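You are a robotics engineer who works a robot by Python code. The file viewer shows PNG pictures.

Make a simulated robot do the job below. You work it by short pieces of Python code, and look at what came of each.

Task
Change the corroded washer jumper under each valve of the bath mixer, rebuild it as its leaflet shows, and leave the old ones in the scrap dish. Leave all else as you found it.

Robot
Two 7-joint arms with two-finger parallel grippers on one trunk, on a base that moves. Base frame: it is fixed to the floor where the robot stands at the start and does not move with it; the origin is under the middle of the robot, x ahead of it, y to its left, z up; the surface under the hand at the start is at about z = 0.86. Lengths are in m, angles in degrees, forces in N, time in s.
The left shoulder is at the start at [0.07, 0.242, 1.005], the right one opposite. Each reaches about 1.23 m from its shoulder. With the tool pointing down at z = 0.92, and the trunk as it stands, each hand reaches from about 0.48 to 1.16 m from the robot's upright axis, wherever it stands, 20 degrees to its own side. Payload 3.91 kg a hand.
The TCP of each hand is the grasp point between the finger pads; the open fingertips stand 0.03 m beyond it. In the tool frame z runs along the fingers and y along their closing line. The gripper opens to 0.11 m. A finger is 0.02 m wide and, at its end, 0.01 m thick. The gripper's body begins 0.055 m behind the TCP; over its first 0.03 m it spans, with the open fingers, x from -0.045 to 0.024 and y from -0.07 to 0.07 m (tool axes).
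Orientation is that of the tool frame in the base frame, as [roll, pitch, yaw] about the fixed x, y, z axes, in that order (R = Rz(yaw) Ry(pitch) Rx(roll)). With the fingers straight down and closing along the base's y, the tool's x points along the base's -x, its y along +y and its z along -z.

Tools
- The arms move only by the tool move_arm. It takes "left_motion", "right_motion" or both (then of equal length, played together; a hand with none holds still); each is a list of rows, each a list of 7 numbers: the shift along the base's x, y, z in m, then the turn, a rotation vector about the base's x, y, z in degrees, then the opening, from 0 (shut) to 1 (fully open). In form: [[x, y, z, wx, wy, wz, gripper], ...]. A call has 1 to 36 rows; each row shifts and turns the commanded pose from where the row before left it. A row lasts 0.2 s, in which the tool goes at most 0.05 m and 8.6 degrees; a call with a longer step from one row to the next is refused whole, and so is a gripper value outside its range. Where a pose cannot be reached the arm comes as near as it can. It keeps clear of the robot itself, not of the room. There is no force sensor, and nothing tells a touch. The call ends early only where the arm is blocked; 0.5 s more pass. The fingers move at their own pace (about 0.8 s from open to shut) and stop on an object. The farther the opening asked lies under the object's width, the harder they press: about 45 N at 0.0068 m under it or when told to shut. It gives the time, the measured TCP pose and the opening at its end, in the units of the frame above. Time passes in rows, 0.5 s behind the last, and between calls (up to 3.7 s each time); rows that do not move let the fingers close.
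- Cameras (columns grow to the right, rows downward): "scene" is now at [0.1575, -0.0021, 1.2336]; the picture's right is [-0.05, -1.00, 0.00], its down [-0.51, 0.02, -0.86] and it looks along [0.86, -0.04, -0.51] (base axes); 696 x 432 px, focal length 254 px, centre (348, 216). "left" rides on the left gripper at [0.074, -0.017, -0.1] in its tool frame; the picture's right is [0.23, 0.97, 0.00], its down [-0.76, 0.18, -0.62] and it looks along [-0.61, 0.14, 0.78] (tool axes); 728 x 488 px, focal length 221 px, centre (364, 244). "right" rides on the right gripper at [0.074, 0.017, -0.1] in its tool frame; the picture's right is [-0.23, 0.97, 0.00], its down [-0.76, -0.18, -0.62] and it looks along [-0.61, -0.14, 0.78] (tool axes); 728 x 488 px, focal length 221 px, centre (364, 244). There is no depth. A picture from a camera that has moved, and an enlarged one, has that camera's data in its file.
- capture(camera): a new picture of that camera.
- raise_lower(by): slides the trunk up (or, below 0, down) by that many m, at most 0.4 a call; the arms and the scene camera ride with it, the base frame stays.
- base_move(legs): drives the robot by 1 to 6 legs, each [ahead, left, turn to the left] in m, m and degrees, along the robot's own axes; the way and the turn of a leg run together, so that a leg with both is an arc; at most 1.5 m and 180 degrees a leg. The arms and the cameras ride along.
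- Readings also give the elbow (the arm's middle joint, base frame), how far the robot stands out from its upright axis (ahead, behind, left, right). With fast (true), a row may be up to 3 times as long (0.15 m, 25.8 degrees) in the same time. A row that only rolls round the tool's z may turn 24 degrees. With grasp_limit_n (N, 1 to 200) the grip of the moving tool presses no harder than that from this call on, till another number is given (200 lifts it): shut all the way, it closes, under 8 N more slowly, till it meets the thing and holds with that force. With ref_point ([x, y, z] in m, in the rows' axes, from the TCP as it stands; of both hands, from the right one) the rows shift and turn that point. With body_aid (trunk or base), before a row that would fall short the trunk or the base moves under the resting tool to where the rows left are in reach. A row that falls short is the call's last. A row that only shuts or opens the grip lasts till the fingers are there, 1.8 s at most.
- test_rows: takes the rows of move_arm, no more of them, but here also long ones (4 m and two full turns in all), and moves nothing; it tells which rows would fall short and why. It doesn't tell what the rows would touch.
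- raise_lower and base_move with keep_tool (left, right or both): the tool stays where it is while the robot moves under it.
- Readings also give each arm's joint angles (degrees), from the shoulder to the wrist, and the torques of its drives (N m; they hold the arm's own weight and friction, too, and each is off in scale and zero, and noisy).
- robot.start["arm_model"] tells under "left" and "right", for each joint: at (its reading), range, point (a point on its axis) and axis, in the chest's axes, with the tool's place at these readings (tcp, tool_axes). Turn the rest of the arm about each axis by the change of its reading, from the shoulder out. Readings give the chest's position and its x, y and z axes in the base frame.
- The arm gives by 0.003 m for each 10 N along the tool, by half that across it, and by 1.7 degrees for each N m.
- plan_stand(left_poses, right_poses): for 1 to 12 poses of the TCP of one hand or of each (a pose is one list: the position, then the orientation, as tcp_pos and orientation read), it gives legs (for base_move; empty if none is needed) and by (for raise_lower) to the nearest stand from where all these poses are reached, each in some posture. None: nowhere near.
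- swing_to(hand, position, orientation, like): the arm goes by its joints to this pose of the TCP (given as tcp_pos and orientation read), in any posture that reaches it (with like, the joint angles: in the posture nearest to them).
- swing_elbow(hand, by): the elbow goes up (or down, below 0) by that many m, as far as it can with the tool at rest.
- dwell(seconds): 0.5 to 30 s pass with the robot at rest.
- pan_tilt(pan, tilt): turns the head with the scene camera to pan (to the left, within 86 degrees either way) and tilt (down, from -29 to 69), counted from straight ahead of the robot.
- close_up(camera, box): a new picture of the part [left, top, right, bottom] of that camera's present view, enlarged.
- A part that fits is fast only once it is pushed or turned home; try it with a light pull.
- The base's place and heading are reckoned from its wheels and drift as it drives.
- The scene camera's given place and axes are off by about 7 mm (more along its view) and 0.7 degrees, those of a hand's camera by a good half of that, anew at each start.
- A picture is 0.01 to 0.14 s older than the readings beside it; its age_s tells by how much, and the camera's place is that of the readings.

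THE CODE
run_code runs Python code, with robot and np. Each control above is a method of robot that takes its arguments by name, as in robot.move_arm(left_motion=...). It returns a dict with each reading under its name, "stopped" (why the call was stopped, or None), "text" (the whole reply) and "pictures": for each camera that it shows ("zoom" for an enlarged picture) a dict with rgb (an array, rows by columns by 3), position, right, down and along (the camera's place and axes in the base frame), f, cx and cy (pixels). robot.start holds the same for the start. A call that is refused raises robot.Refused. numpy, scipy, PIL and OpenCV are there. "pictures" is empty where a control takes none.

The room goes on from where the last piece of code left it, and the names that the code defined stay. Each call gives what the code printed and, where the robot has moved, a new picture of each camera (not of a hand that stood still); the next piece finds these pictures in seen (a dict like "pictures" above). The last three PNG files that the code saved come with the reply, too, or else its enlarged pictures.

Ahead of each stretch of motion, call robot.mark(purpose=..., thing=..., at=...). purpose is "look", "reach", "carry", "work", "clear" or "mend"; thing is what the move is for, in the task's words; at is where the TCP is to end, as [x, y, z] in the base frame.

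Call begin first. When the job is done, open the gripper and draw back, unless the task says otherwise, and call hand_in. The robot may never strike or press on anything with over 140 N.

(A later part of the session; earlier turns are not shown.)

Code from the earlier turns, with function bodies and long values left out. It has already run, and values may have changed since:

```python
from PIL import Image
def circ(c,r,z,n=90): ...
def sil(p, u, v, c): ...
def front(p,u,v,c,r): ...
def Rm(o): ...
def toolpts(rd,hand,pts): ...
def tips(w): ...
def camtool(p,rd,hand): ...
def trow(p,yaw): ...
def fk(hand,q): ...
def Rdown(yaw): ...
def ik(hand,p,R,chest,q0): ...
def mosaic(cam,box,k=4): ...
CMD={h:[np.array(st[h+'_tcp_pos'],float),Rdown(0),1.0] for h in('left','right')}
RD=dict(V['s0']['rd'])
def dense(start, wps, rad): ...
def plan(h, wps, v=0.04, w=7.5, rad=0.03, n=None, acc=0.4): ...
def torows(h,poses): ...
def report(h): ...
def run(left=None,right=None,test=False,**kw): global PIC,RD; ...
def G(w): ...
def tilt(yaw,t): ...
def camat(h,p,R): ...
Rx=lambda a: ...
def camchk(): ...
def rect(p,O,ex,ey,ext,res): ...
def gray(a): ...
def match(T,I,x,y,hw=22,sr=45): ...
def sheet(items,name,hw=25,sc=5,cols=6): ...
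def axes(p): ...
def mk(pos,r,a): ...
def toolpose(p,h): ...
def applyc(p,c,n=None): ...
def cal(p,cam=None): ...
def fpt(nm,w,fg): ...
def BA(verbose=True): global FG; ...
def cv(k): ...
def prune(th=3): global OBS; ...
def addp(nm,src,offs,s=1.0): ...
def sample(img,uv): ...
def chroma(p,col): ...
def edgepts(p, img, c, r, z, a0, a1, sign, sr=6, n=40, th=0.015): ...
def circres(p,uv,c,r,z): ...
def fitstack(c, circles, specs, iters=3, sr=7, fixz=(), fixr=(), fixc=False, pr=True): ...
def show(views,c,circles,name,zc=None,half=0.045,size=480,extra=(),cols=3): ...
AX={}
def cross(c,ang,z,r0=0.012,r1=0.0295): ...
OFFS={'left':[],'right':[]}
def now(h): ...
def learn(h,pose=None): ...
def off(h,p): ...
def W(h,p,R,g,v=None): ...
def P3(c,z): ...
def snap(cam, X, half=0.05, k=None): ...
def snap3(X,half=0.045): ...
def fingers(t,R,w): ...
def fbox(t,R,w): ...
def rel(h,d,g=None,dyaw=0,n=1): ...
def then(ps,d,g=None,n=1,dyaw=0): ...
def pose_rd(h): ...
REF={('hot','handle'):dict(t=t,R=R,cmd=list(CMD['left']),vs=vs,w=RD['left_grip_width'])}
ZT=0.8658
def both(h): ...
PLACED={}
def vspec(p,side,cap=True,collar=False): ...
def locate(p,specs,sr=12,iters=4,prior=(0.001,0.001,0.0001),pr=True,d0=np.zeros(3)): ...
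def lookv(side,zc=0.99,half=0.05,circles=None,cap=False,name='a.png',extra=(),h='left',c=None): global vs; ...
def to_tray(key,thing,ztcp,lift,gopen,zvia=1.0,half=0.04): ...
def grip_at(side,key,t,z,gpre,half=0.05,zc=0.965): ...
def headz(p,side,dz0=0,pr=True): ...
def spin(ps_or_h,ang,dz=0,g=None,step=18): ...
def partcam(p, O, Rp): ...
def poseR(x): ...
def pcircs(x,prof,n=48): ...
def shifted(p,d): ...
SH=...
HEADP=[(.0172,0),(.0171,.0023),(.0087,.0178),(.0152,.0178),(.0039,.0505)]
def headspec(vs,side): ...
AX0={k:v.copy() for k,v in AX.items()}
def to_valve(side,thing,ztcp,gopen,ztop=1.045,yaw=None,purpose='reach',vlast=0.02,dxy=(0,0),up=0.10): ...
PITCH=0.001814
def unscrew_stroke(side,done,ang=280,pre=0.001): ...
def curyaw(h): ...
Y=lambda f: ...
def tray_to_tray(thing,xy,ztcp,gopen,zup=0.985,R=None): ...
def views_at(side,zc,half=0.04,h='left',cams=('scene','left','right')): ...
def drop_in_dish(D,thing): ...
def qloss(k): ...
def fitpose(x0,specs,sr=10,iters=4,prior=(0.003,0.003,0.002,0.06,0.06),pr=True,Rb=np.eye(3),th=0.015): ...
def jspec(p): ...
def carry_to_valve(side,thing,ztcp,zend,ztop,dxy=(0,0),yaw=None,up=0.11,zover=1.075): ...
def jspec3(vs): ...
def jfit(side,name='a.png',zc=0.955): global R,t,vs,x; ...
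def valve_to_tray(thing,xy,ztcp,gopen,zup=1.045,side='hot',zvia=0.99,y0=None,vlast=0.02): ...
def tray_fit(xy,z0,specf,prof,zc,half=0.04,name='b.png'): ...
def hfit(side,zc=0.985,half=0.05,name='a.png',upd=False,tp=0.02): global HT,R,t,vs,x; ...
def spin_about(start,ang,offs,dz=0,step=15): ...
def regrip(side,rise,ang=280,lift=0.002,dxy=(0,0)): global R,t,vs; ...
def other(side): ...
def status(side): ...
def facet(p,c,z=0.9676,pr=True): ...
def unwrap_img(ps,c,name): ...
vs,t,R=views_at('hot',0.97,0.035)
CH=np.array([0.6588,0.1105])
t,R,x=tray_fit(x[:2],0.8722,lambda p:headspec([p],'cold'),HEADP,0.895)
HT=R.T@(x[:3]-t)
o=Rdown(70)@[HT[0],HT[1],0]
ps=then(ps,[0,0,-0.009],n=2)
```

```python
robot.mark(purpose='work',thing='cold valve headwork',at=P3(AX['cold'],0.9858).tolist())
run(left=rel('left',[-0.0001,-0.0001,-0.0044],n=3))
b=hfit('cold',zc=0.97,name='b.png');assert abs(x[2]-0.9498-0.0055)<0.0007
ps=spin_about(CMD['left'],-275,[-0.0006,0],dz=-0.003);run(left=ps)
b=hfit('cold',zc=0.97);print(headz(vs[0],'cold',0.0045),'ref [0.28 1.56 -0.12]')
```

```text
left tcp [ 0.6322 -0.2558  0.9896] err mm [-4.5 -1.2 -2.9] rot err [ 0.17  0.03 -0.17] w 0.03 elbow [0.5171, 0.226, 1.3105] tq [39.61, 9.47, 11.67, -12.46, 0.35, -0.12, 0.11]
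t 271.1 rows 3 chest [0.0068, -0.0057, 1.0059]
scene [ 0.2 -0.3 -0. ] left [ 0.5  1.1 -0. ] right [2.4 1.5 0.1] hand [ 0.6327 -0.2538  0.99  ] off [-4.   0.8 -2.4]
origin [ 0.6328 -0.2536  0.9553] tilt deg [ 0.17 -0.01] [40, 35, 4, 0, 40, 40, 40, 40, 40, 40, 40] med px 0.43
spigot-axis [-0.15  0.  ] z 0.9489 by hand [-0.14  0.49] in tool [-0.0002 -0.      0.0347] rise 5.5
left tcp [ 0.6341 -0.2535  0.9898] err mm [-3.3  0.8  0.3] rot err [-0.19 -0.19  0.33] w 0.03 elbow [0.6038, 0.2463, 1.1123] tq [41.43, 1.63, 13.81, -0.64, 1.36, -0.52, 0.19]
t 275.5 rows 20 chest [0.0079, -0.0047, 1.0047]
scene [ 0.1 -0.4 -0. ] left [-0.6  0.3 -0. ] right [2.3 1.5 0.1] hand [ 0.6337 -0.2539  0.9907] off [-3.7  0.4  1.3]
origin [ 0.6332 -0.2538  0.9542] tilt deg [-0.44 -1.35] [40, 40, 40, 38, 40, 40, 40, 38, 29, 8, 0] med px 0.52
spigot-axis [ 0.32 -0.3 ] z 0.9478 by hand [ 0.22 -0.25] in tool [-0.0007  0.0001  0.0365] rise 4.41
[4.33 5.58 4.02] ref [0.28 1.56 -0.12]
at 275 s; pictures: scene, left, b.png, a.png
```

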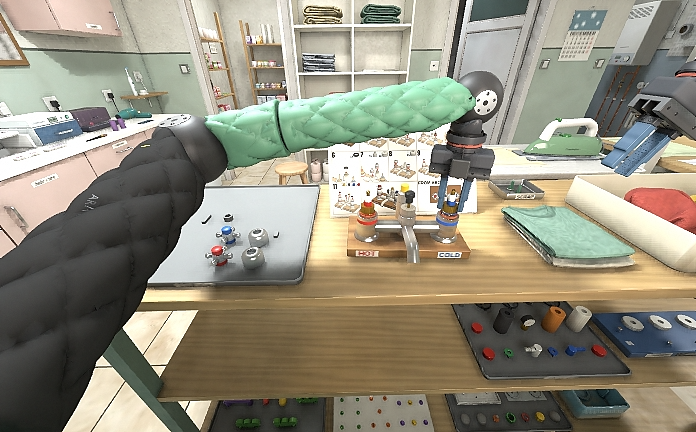

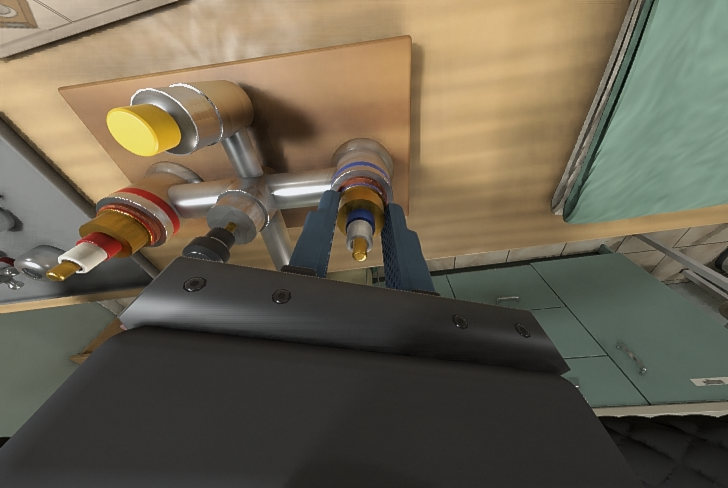

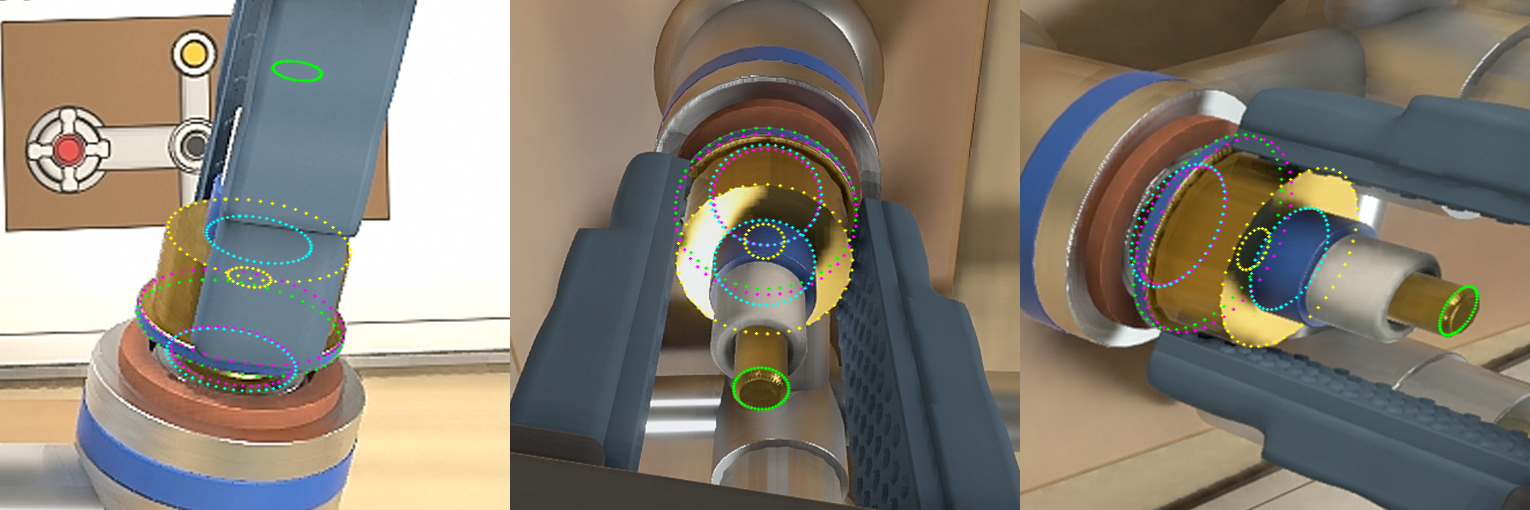

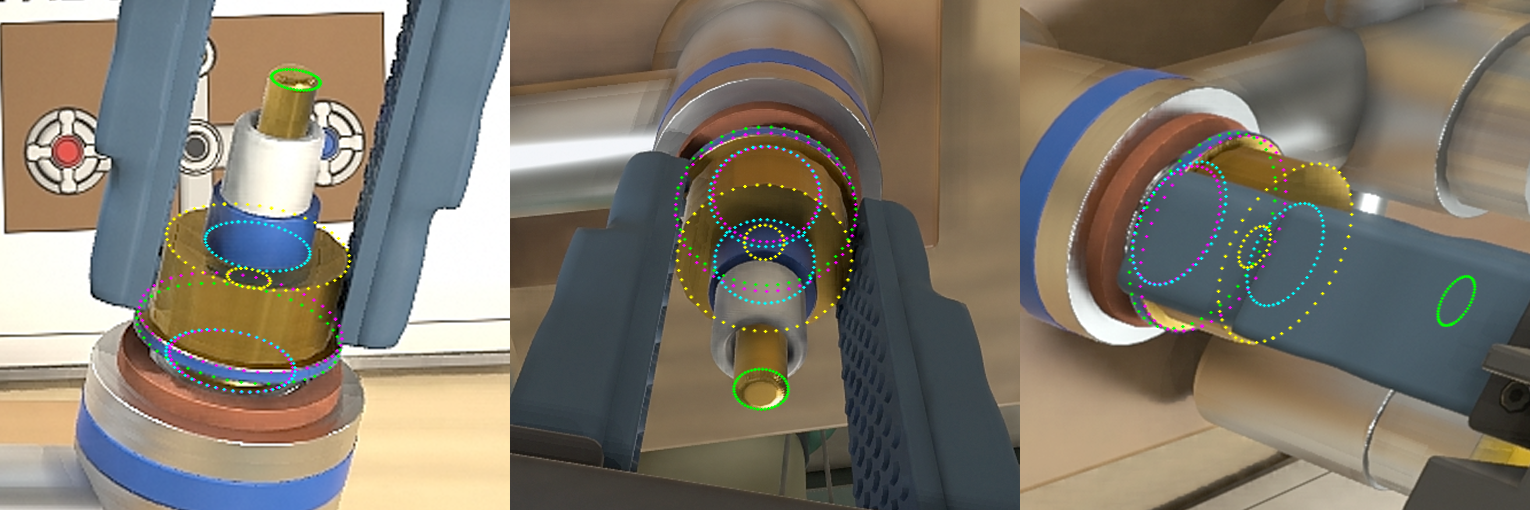

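```python
rise=0.00407
for i in range(2):
    ps=regrip('cold',rise,lift=0.003);ps=spin(ps,-280,dz=-0.004,step=15);run(left=ps)
    rise-=PITCH*280/360;HT=np.array([0,0,0.036]);b=hfit('cold',zc=0.97,tp=0.003);print('expected',rise*1e3,headz(vs[0],'cold',rise+0.0004),other('cold'))
```

```text
left tcp [ 0.6334 -0.2542  0.9888] err mm [-4.   0.1 -3.7] rot err [ 0.15 -0.05  0.33] w 0.0464 elbow [0.5143, 0.2249, 1.3119] tq [40.82, 10.78, 14.22, -11.05, 0.22, -0.05, 0.17]
t 279.5 rows 17 chest [0.0081, -0.0053, 1.0049]
scene [ 0.2 -0.4 -0. ] left [-0.7  0.8 -0. ] right [2.3 1.6 0.1] hand [ 0.6325 -0.2528  0.9891] off [-5.   1.5 -3.4]
left tcp [ 0.6342 -0.2542  0.9881] err mm [-3.8  0.9 -1.2] rot err [-0.01 -0.05  0.33] w 0.03 elbow [0.6033, 0.2445, 1.1111] tq [41.31, -1.43, 13.99, -1.65, 1.2, 0.19, 0.14]
t 284.4 rows 22 chest [0.009, -0.0053, 1.0054]
scene [ 0.4 -0.4 -0. ] left [-1.5  0.8 -0. ] right [2.4 1.6 0.1] hand [ 0.6334 -0.254   0.9883] off [-4.6  1.1 -1. ]
origin [ 0.6329 -0.2536  0.9526] tilt deg [-0.   -0.06] [40, 40, 40, 40, 40, 40, 40, 38, 31, 9, 1] med px 0.71
spigot-axis [-0.11 -0.08] z 0.9462 by hand [ 0.55 -0.31] in tool [-0.0007  0.0001  0.0357] rise 2.79
expected 2.6591111111111108 [2.91 4.18 2.48] [ 0.57 -0.04 -0.03]
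left tcp [ 0.6332 -0.2546  0.9884] err mm [-4.8  0.5 -3.9] rot err [-0.02  0.1   0.43] w 0.0459 elbow [0.5191, 0.2243, 1.3116] tq [40.18, 11.21, 13.07, -11.65, 0.2, -0.03, 0.04]
t 288.3 rows 17 chest [0.0075, -0.0058, 1.0036]
scene [ 0.2 -0.4 -0. ] left [-0.2  0.9 -0. ] right [2.3 1.5 0.1] hand [ 0.6323 -0.2537  0.9888] off [-5.7  1.4 -3.4]
left tcp [ 0.6349 -0.2548  0.9872] err mm [-3.8  0.1 -0.7] rot err [ 0.08 -0.09  0.03] w 0.0299 elbow [0.6021, 0.2426, 1.1089] tq [40.89, 2.4, 13.35, -5.57, -0.57, 0.62, 0.22]
t 293.3 rows 22 chest [0.0065, -0.0047, 1.0028]
scene [ 0.1 -0.4 -0. ] left [-1.3  0.9 -0. ] right [2.2 1.6 0.1] hand [ 0.633  -0.2539  0.9871] off [-5.7  1.1 -0.8]
origin [ 0.633  -0.2537  0.9512] tilt deg [-0.02 -0.06] [40, 40, 40, 40, 40, 40, 40, 37, 34, 8, 0] med px 0.49
spigot-axis [-0.04 -0.13] z 0.9448 by hand [ 0.09 -0.1 ] in tool [-0.0001  0.0001  0.0359] rise 1.38
expected 1.2482222222222217 [1.52 2.75 1.12] [ 0.55 -0.03 -0.03]
at 293 s; pictures: scene, a.png
```

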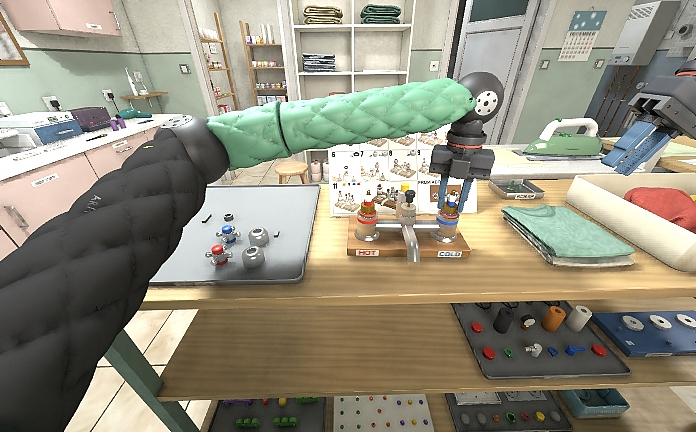

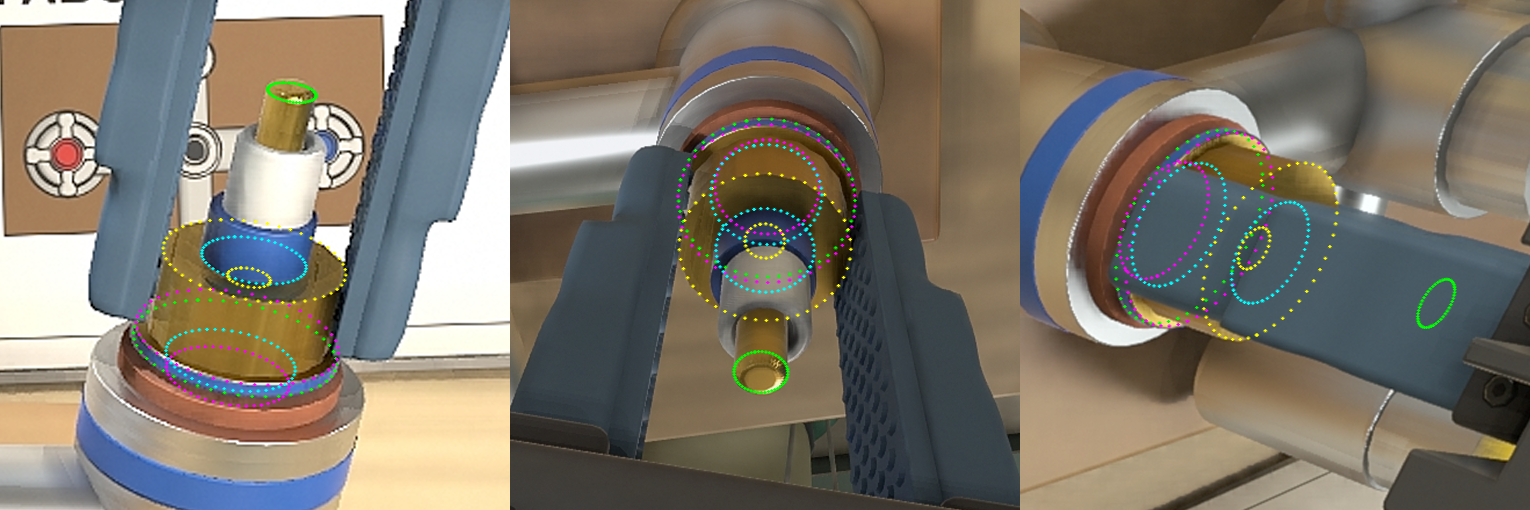

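```python
ps=regrip('cold',rise,lift=0.003);ps=spin(ps,-235,dz=-0.0034,step=15);ps=then(ps,[0,0,0],n=4,dyaw=-22);run(left=ps);status('cold')
vs,t,R=views_at('cold',0.97,0.035);F1=vs[1]
run(left=rel('left',[0,0,0],dyaw=-10,n=3));status('cold')
vs,t,R=views_at('cold',0.97,0.035);F2=vs[1]
unwrap_img([F1,F2],AX['cold'],'a.png')
```

```text
left tcp [ 0.6348 -0.2549  0.9871] err mm [-3.9  0.  -3.8] rot err [ 0.39  0.09 -0.17] w 0.0456 elbow [0.5206, 0.2277, 1.3067] tq [40.77, 10.49, 12.96, -11.38, 0.06, 0.03, -0.01]
t 297.4 rows 17 chest [0.0087, -0.0055, 1.0043]
scene [ 0.1 -0.3 -0. ] left [-1.2  1.5 -0. ] right [2.1 1.6 0.1] hand [ 0.6334 -0.2533  0.9866] off [-5.2  1.6 -4.3]
left tcp [ 0.6333 -0.255   0.9856] err mm [-4.9  0.2 -2.3] rot err [0.01 0.15 0.23] w 0.0297 elbow [0.6029, 0.2453, 1.1147] tq [44.3, 2.01, 15.42, -5.61, -0.41, 0.56, -0.23]
t 302.6 rows 23 chest [0.0083, -0.0056, 1.0062]
yaw 178.0 height [ 0.28  1.51 -0.08] yaw err 0.34 tq7 -0.23 own [-0.25  0.04 -0.04] other [ 0.49  0.34 -0.04] w 0.0297
scene [-0.2  0.  -0. ] left [-1.8  1.4 -0. ] right [1.8 2.1 0.1] hand [ 0.6318 -0.2537  0.986 ] off [-6.4  1.4 -1.9]
left tcp [ 0.6335 -0.2551  0.9854] err mm [-4.7  0.1 -2.5] rot err [0.28 0.3  0.93] w 0.0304 elbow [0.6032, 0.2459, 1.1138] tq [41.53, 1.0, 14.61, -3.57, 0.26, 0.41, -0.34]
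t 303.6 rows 3 chest [0.0074, -0.0052, 1.0013]
yaw 168.0 height [0.26 1.49 0.01] yaw err 0.96 tq7 -0.34 own [-0.21  0.11 -0.04] other [ 0.55  0.42 -0.04] w 0.0304
scene [-0.2  0.1 -0. ] left [-1.3  1.7 -0. ] right [1.9 2.1 0.1] hand [ 0.632  -0.2536  0.9859] off [-6.2  1.6 -2. ]
at 304 s; pictures: scene, left, a.png
```

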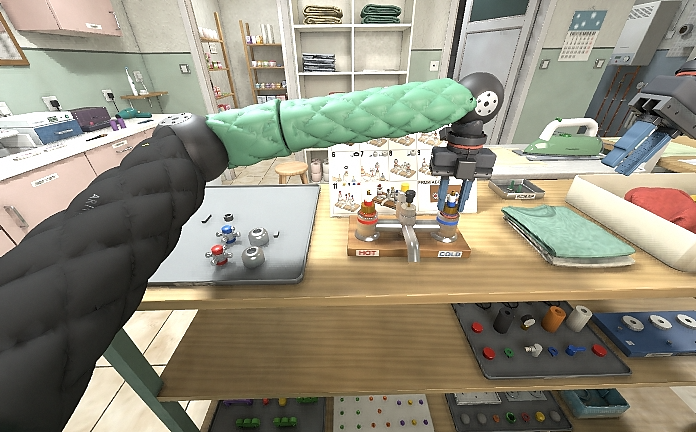

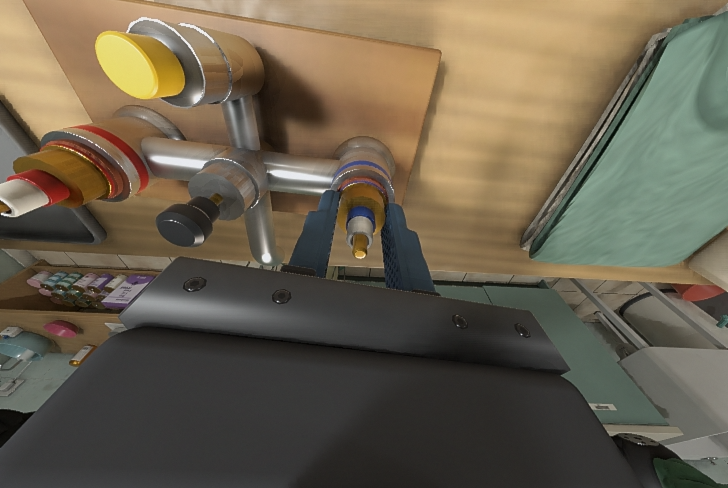

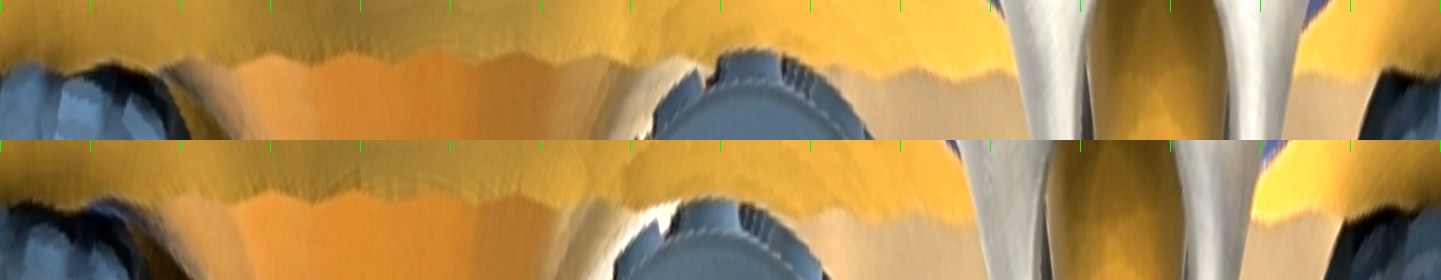

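```python
robot.mark(purpose='clear',thing='cold valve headwork',at=P3(AX['cold'],0.988).tolist())
ps=rel('left',[0.0005,0,0.002]);ps=then(ps,[0,0,0],G(.05));run(left=ps);status('cold')
# dome profile from the pictures taken at the first grip
sp=[]
for side,ax in(('hot',AX0['hot']),('cold',AX0['cold'])):
    show(REF[side,'dome']['vs'],ax,dict(hole=[.0100,.9755],dB=[.0222,.9455],sh=[.0222,.965]),'a.png' if side=='hot' else 'c.png',zc=0.965,half=0.033,size=510)
HD=np.array([0.5935,0.1802])
valve_to_tray('hot valve dome cover',HD,0.904,G(.062),zup=1.05,side='cold',y0=curyaw('left')-360)
t,R=now('left');tb,_=both('left');p=shifted(snap('left',P3(HD,0.885),0.04),tb-t);t=tb;learn('left',(t,R));DP=p
show([p],HD,dict(hole=[.0100,ZT+.030],dB=[.0222,ZT],sh=[.0222,ZT+.0195]),'b.png',zc=0.885,half=0.033,size=700)
```

```text
left tcp [ 0.6347 -0.256   0.9857] err mm [-4.  -0.8 -4.2] rot err [ 0.42  0.48 -0.17] w 0.0499 elbow [0.6015, 0.2475, 1.1116] tq [45.72, 4.34, 16.87, -3.69, 0.35, -0.15, 0.08]
t 304.4 rows 2 chest [0.0078, -0.0057, 1.0012]
yaw 168.0 height [0.3  1.53 0.05] yaw err -0.16 tq7 0.08 own [-0.22  0.03 -0.04] other [ 0.51  0.31 -0.04] w 0.0499
left tcp [0.5913 0.1793 0.8996] err mm [-4.7 -0.1 -1.9] rot err [-0.35 -0.09 -0.03] w 0.0618 elbow [0.4086, 0.6526, 1.1031] tq [33.75, -6.44, 14.14, -4.78, 0.29, 0.09, 0.16]
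t 310.2 rows 27 chest [0.0075, -0.0025, 1.0041]
left at [0.5915 0.1799 0.899 ] off mm [-4.49  0.45 -2.48] deg [-0.21 -0.05 -0.08]
at 310 s; pictures: scene, left, a.png, c.png, b.png
```

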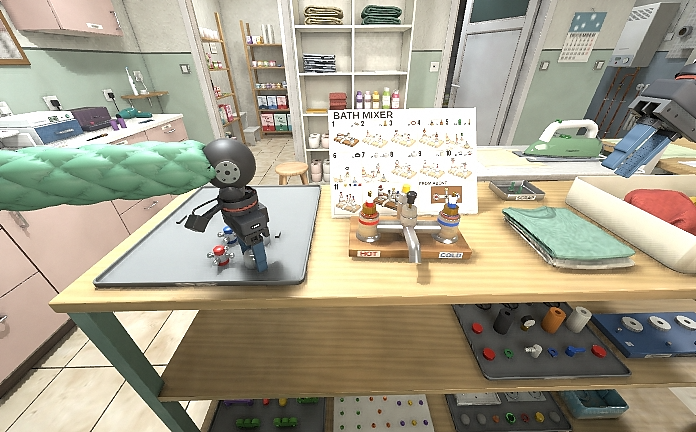

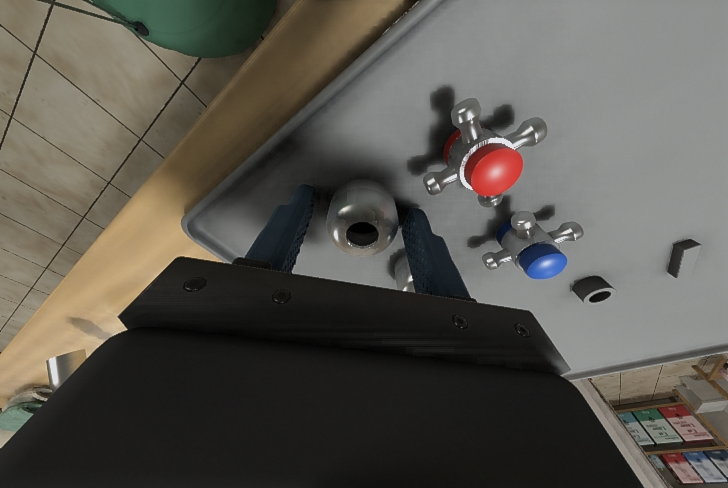

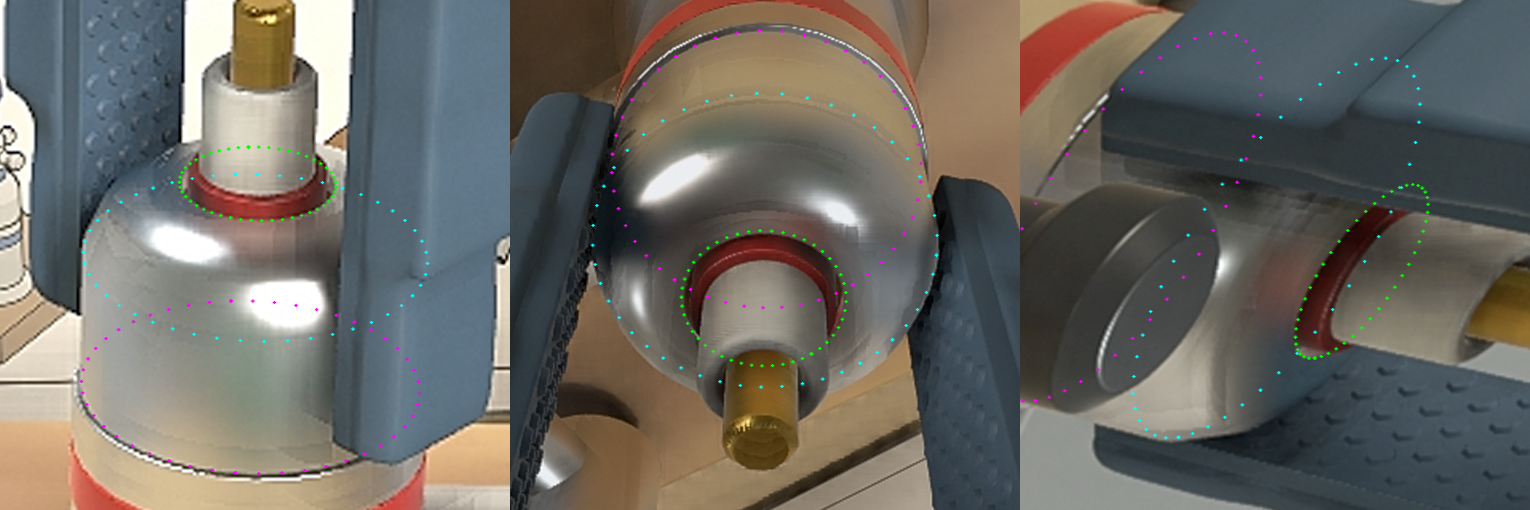

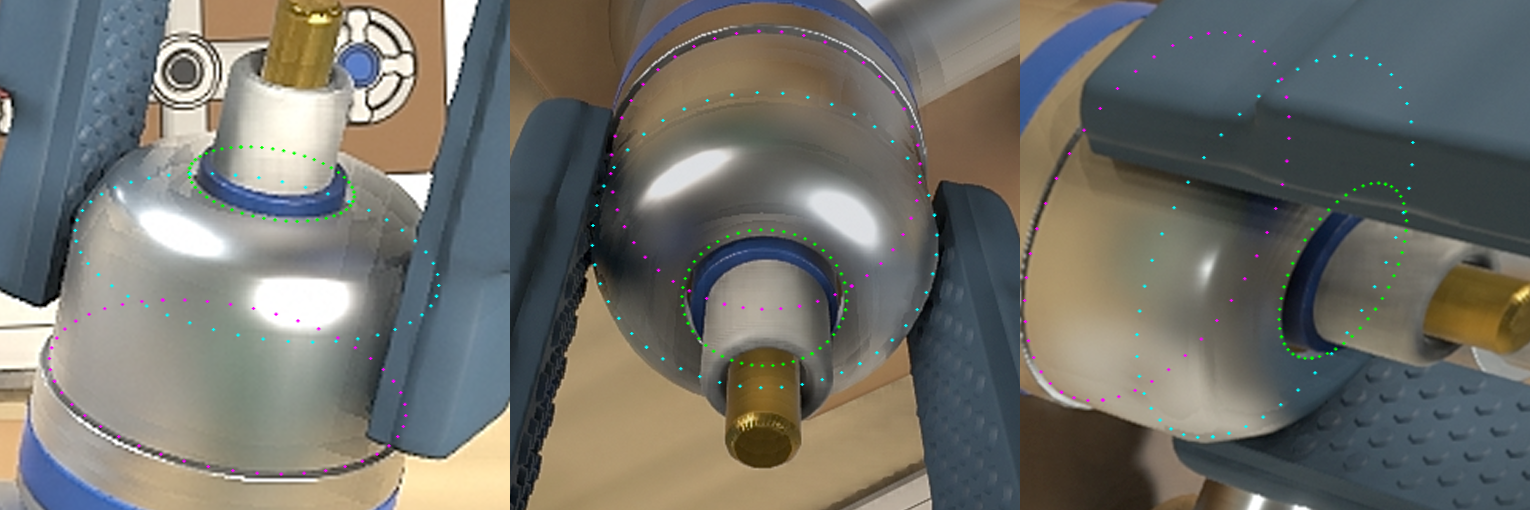

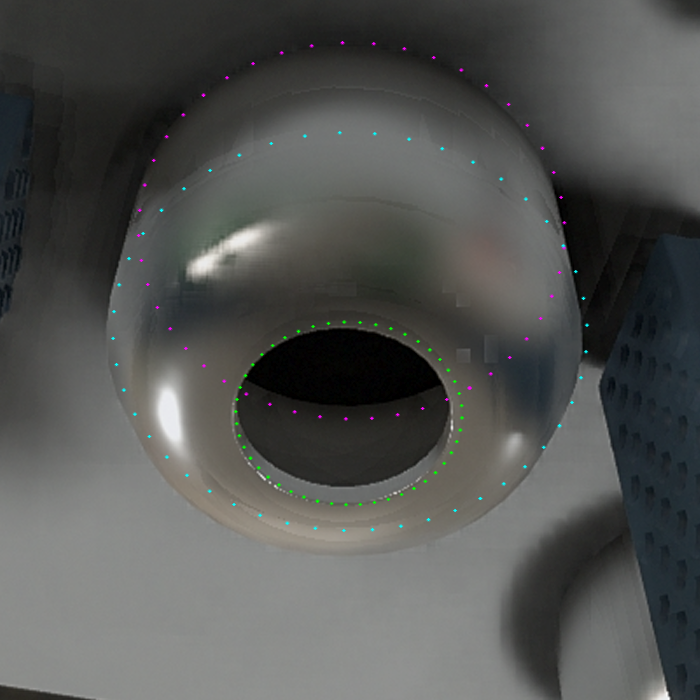

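```python
for k in REF:
    v=REF[k]
    print(k,type(v), [type(a) for a in v] if isinstance(v,(list,tuple)) else list(v))
for k in PLACED:
    v=PLACED[k]
    print(k,type(v), [type(a) for a in v] if isinstance(v,(list,tuple)) else list(v))
Image.fromarray(np.asarray(robot.capture(camera='left')['pictures']['left']['rgb']).astype(np.uint8)).save('a.png')
Image.fromarray(snap('scene',[0.63,0.0,0.92],0.2)['rgb']).save('b.png')
Image.fromarray(snap('left',[0.5935,0.18,0.885],0.045)['rgb']).save('c.png')
print(now('left')[0],both('left')[0],RD)
```

```text
('hot', 'handle') <class 'dict'> ['t', 'R', 'cmd', 'vs', 'w']
('hot', 'dome') <class 'dict'> ['t', 'R', 'cmd', 'vs', 'w']
('hot', 'head') <class 'dict'> ['t', 'R', 'cmd', 'vs', 'w', 'tq']
('cold', 'handle') <class 'dict'> ['t', 'R', 'cmd', 'vs', 'w']
('cold', 'dome') <class 'dict'> ['t', 'R', 'cmd', 'vs', 'w']
('hot', 'handle') <class 'dict'> ['cmd', 'pose', 'img', 'img_open']
('hot', 'dome') <class 'dict'> ['cmd', 'pose', 'img', 'img_open', 'sc', 'gopen']
('hot', 'head') <class 'dict'> ['cmd', 'pose', 'img', 'img_open', 'sc', 'gopen']
('cold', 'handle') <class 'dict'> ['cmd', 'pose', 'img', 'img_open', 'sc', 'gopen']
('cold', 'dome') <class 'dict'> ['cmd', 'pose', 'img', 'img_open', 'sc', 'gopen']
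('cold', 'head') <class 'dict'> ['cmd', 'pose', 'img', 'img_open', 'sc']
[0.5918 0.1804 0.8984] [0.5915 0.1799 0.899 ] {'stopped': None, 'clock': 310.2, 'left_tcp_pos': [0.5913, 0.1793, 0.8996], 'left_orientation': [-179.7, 0.4, 130.4], 'left_grip_width': 0.0618, 'left_joint angles': [106.9, 53.1, -98.3, 128.0, 101.0, -87.3, 24.3], 'left_joint torques': [33.75, -6.44, 14.14, -4.78, 0.29, 0.09, 0.16], 'left_elbow': [0.4086, 0.6526, 1.1031], 'right_tcp_pos': [0.5544, -0.5013, 1.1001], 'right_orientation': [155.1, 1.4, -177.5], 'right_grip_width': 0.03, 'right_joint angles': [107.9, 84.6, -77.3, 112.4, -54.4, 102.4, -144.2], 'right_joint torques': [22.27, -15.06, 14.11, -1.43, 0.89, -0.57, -0.02], 'right_elbow': [0.151, -0.7787, 1.0396], "left joints allow a turn about the tool's z of": [190.0, -150.0], 'trunk travel left (down, up)': [-0.45, 0.49], 'robot x, y, heading': [-0.0006, 0.0001, 0.1], 'stands out': [0.649, 0.27, 0.734, 0.861], 'chest position': [0.0075, -0.0025, 1.0041], 'chest axes': [[1.0, 0.0001, -0.0071], [-0.0001, 1.0, 0.0017], [0.0071, -0.0017, 1.0]], 'head pan, tilt': [-2.6, 30.5]}
at 310 s; pictures: a.png, b.png, c.png
```

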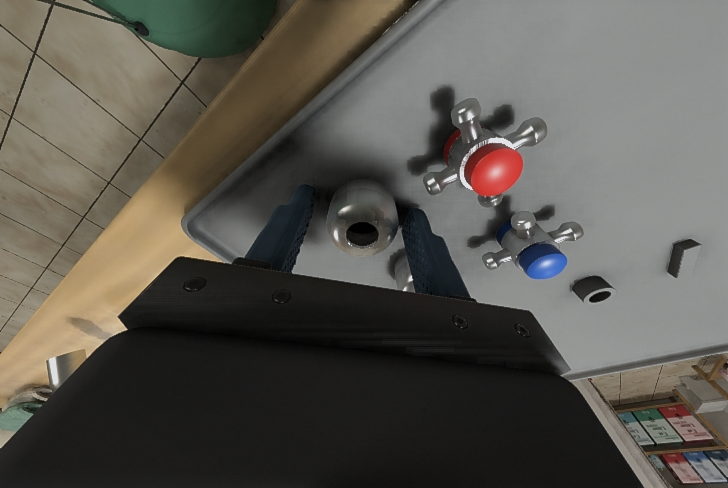

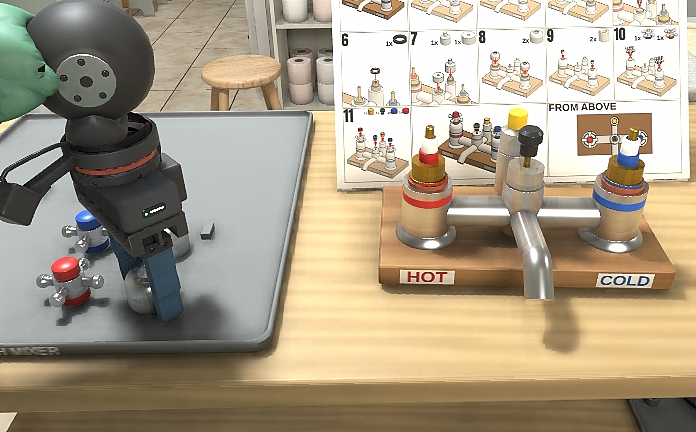

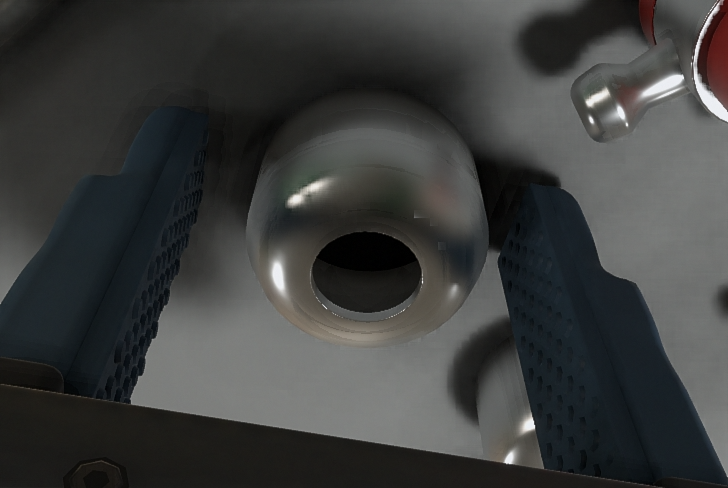

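```python
robot.mark(purpose='reach',thing='hot dome cover',at=[0.5935,0.1798,0.900])
ps=rel('left',[0.002,0,0.0008],g=G(0.052),n=1);ps=then(ps,[0,0,0],g=0.0)
run(left=ps)
t,R=both('left');print(t,RD['left_grip_width'])
p=snap('left',t+[0,0,-0.015],0.045);Image.fromarray(p['rgb']).save('a.png')
print({k:(v if k not in('vs',) else None) for k,v in REF['hot','dome'].items()})
print([q.get('cam') for q in REF['hot','dome']['vs']])
```

```text
left tcp [0.5916 0.1803 0.8995] err mm [-6.4  0.9 -2.8] rot err [-0.12  0.11 -0.23] w 0.0435 elbow [0.4125, 0.6521, 1.1038] tq [34.13, -4.78, 13.58, -5.07, 0.16, -0.05, 0.23]
t 311.3 rows 2 chest [0.0074, -0.0027, 1.0041]
[0.5923 0.1799 0.9003] 0.0435
{'t': array([ 0.6477, -0.0752,  0.9795]), 'R': array([[-0.6497,  0.7601, -0.0007],
       [ 0.7601,  0.6497, -0.0003],
       [ 0.0002, -0.0007, -1.    ]]), 'cmd': [array([ 0.6508, -0.0749,  0.9777]), array([[-0.6456,  0.7636, -0.0014],
       [ 0.7636,  0.6456, -0.0023],
       [-0.0008, -0.0025, -1.    ]]), 0], 'vs': None, 'w': 0.0438}
['scene', 'left', 'right']
at 311 s; pictures: scene, left, a.png
```

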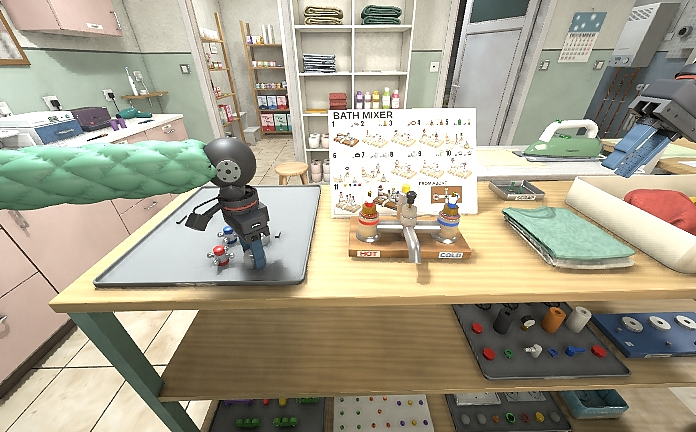

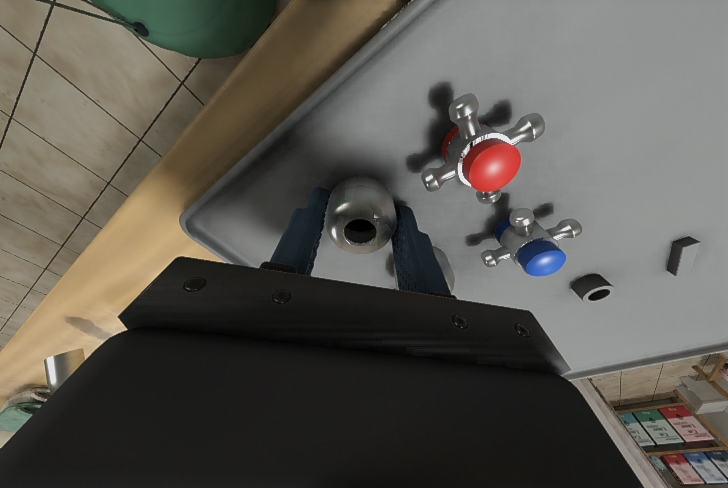

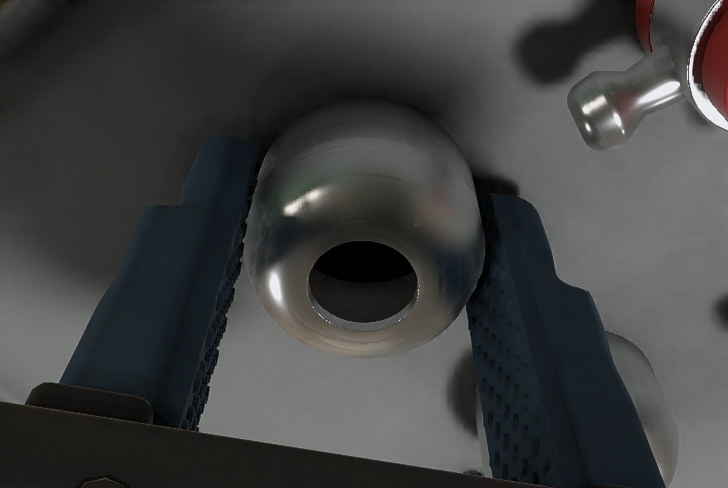

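```python
t,R=now('left');tb,_=both('left')
print(t,tb,CMD['left'][0])
p=snap('left',t+[0,0,-0.015],0.045)
def dome_specs(p):
    L=chroma(p,'lum')
    return L
for o in OFFS['left'][-14:]: print(np.round(o[0],3),np.round(o[1]*1e3,1))
q=REF['hot','dome']['vs'][1];tr,Rr=REF['hot','dome']['t'],REF['hot','dome']['R']
DPROF=[(0.0222,0),(0.0222,0.0195),(0.0096,0.030)]
x=np.r_[t[0],t[1],ZT,0,0]
xr=np.r_[AX0['hot'],0.9455,0,0]
show([p],x,{},'a.png',zc=ZT+0.02,half=0.035,size=700,extra=pcircs(x,DPROF))
show([q],xr,{},'b.png',zc=0.9455+0.02,half=0.035,size=700,extra=pcircs(xr,DPROF))
print(Rr.T@(xr[:3]-tr), toolpose(q,'left')[0])
```

```text
[0.593  0.1795 0.9011] [0.5923 0.1799 0.9003] [0.598  0.1794 0.9023]
[0.596 0.107 0.91 ] [-1.4 -1.6  2.2]
[ 0.647 -0.075  1.   ] [-3.9 -0.7  1.3]
[ 0.635 -0.252  1.017] [-3.9  0.2  1.5]
[0.674 0.26  0.908] [-3.1  0.8  1.6]
[ 0.633 -0.253  0.98 ] [-3.8  0.3  1.2]
[0.667 0.187 0.903] [-3.2  1.6  0.4]
[0.66  0.109 0.91 ] [-2.5 -2.4 -0.9]
[0.572 0.328 0.913] [-4.4 -1.5  0.9]
[ 0.649 -0.073  1.004] [-3.8  0.2  0.9]
[0.746 0.453 0.915] [-2.7 -1.   1.9]
[ 0.633 -0.254  1.001] [-3.6 -0.2  0. ]
[0.592 0.109 0.904] [-3.5 -2.3 -1.7]
[0.658 0.113 0.908] [-3.4  0.2 -1.8]
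[0.592 0.18  0.899] [-4.5  0.4 -2.5]
[ 0.0009 -0.0001  0.034 ] [ 0.6502 -0.074   0.98  ]
at 311 s; pictures: a.png, b.png
```

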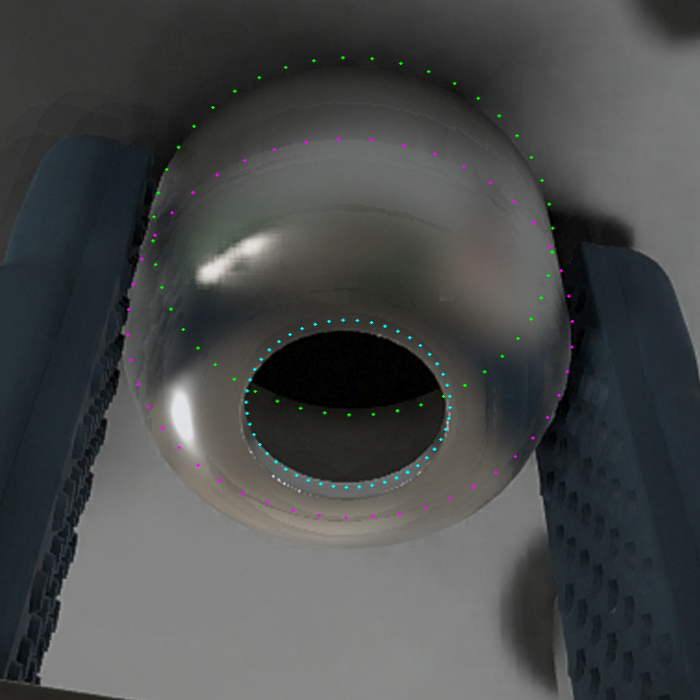

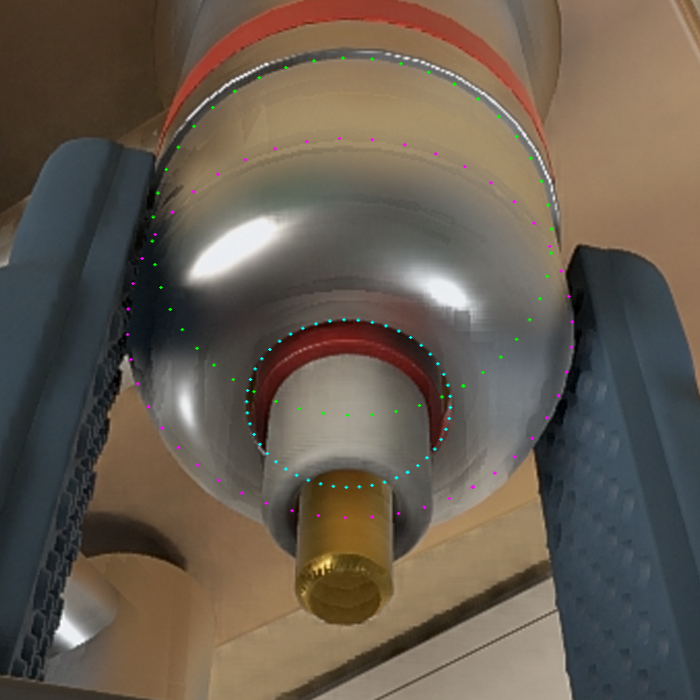

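```python
def dome_fit(p,x0,t,R,prior=(.003,.003,.0003,.005,.005),name='a.png'):
    L=chroma(p,'lum')
    sp=[(p,L,0.0096,0.030,-75,75,+1)]
    x=fitpose(x0,sp,prior=prior,sr=14)
    show([p],x,{},name,zc=x0[2]+0.02,half=0.035,size=700,extra=pcircs(x,DPROF+[(0.0096,0.0275)]));d=R.T@(x[:3]-t);print('in tool',d);return x,d
ps_=shifted(p,tb-t)
x,dtool=dome_fit(ps_,np.r_[tb[:2],ZT,0,0],tb,R)
```

```text
origin [0.5926 0.1792 0.8658] tilt deg [ 0. -0.] [40] med px 0.09
in tool [-0.0006 -0.      0.0345]
at 311 s; pictures: a.png
```

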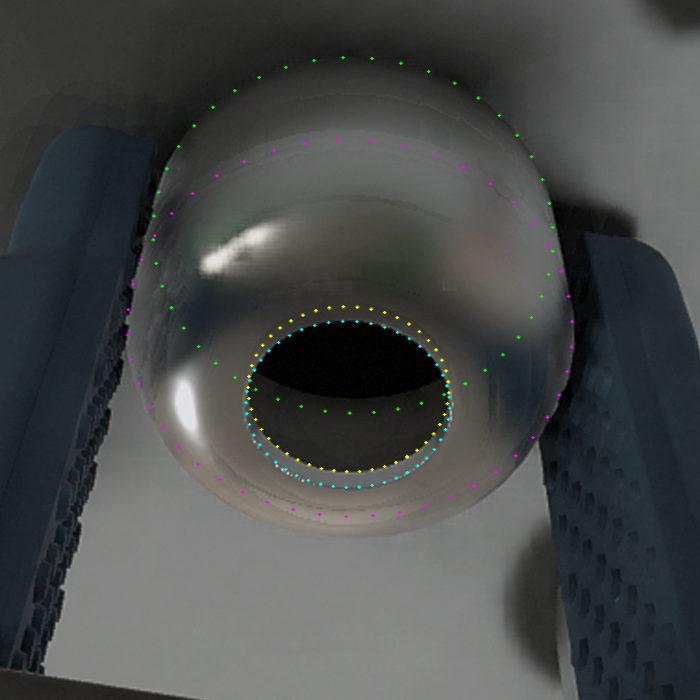

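```python
learn('left',(tb,R))
dxy=-(R@dtool)[:2]
carry_to_valve('hot','hot dome cover',ztcp=1.006,zend=0.980,ztop=1.05,dxy=dxy,up=0.12)
vs,t,R=views_at('hot',0.98)
x=np.r_[t+R@dtool,0,0];print('dome',x[:3],'axis',AX['hot'],'err mm',(x[:2]-AX['hot'])*1e3)
VC={'sl':[0.007,0.9915],'sp':[0.004,1.001],'body':[0.0222,0.9455]}
show(vs,AX['hot'],VC,'a.png',zc=0.98,half=0.04,size=600,extra=pcircs(x,DPROF))
```

```text
left at [0.5923 0.1799 0.9003] off mm [-5.74  0.49 -1.96] deg [-0.11  0.03 -0.16]
left tcp [ 0.6489 -0.0701  1.003 ] err mm [-3.9  3.6 -2. ] rot err [-0.02 -0.13 -0.04] w 0.0435 elbow [0.5475, 0.4272, 1.1916] tq [43.72, 0.68, 16.78, -7.89, 0.33, -0.16, 0.15]
t 314.9 rows 16 chest [0.0077, -0.0036, 1.006]
scene [ 0.4  0.3 -0. ] left [ 0.1  0.3 -0. ] right [3.  2.7 0.1] hand [ 0.6488 -0.0711  1.0031] off [-4.   2.6 -1.9]
dome [ 0.6493 -0.0717  0.9686] axis [ 0.6493 -0.0743] err mm [0.0142 2.6772]
at 315 s; pictures: scene, left, a.png
```

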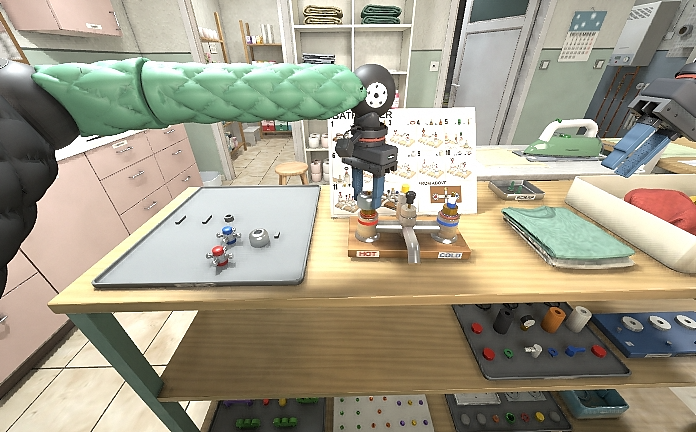

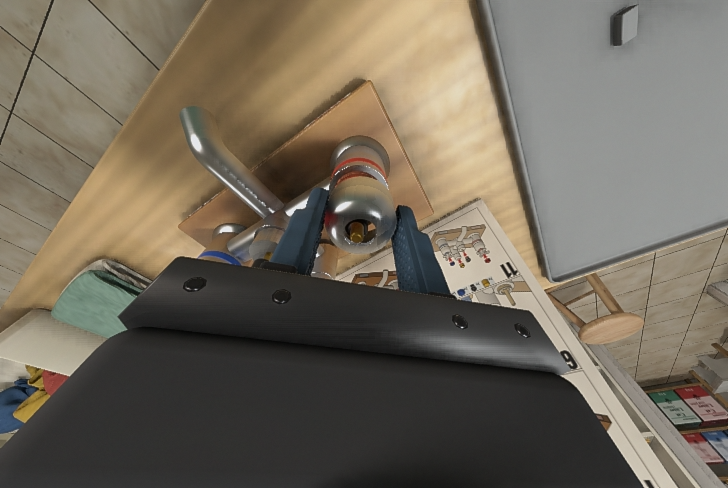

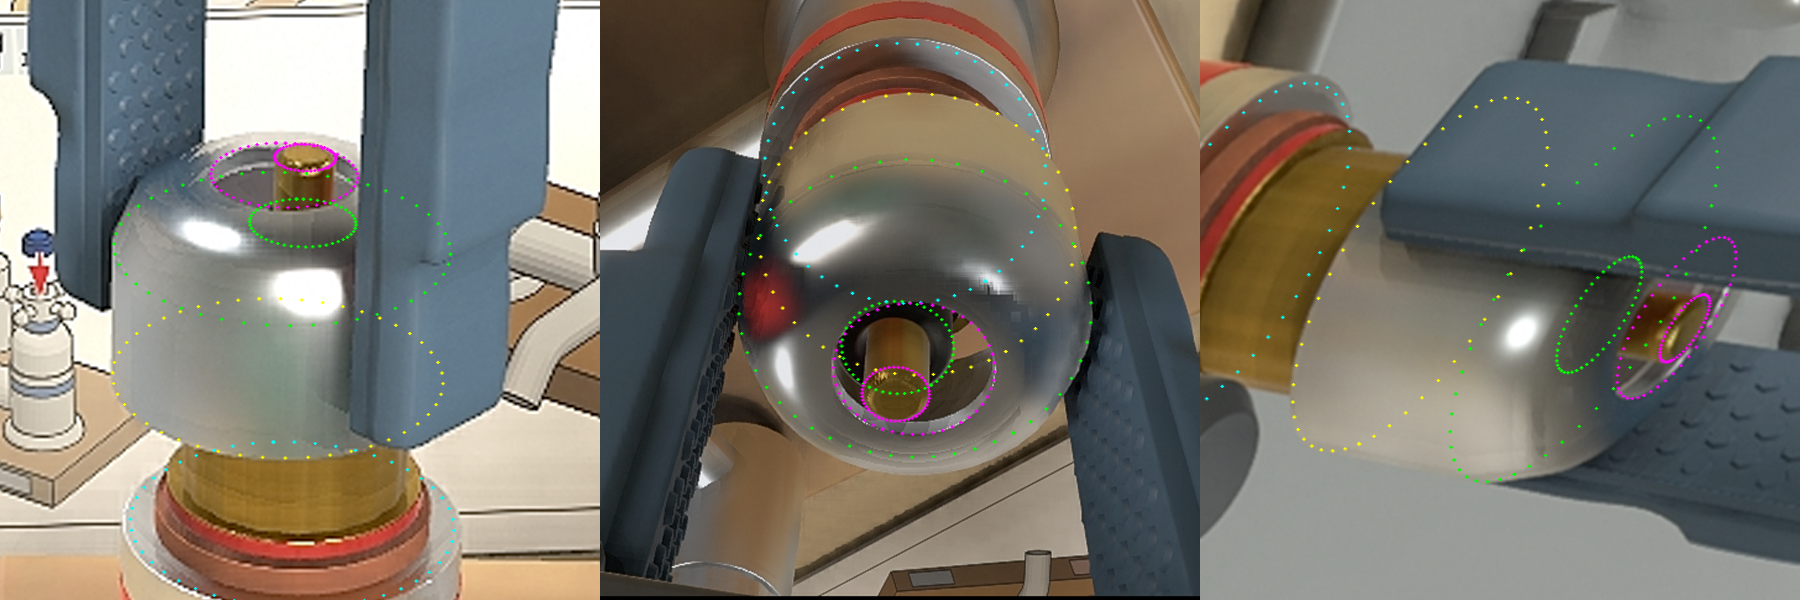

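```python
learn('left',(t,R))
robot.mark(purpose='carry',thing='hot dome cover',at=[0.649,-0.074,0.980])
ps=rel('left',[0,-0.0027,-0.001]);ps=then(ps,[0,0,-0.013],n=3)
run(left=ps)
def dome_look(side,name='a.png'):
    vs,t,R=views_at(side,0.97)
    x=np.r_[t+R@dtool,0,0];print('dome',x[:3],'axis',AX[side],'err mm',(x[:2]-AX[side])*1e3,'tq',RD['left_joint torques'])
    show(vs,AX[side],VC,name,zc=0.97,half=0.04,size=600,extra=pcircs(x,DPROF));return vs,t,R,x
vs,t,R,x=dome_look('hot')
```

```text
left at [ 0.6488 -0.0711  1.0031] off mm [-3.95  2.61 -1.93] deg [ 0.   -0.04 -0.12]
left tcp [ 0.6499 -0.0749  0.9876] err mm [-2.9  1.5 -3.4] rot err [-0.09 -0.05 -0.04] w 0.0435 elbow [0.5492, 0.4221, 1.1898] tq [43.29, 0.51, 15.51, -7.98, 0.18, -0.09, 0.18]
t 316.0 rows 4 chest [0.0074, -0.0048, 1.0048]
scene [ 0.5  0.4 -0. ] left [-0.9 -0.1 -0. ] right [2.9 2.8 0.1] hand [ 0.6494 -0.0755  0.9878] off [-3.4  0.8 -3.2]
dome [ 0.6499 -0.0761  0.9533] axis [ 0.6493 -0.0743] err mm [ 0.6031 -1.7432] tq [43.29, 0.51, 15.51, -7.98, 0.18, -0.09, 0.18]
at 316 s; pictures: scene, left, a.png
```

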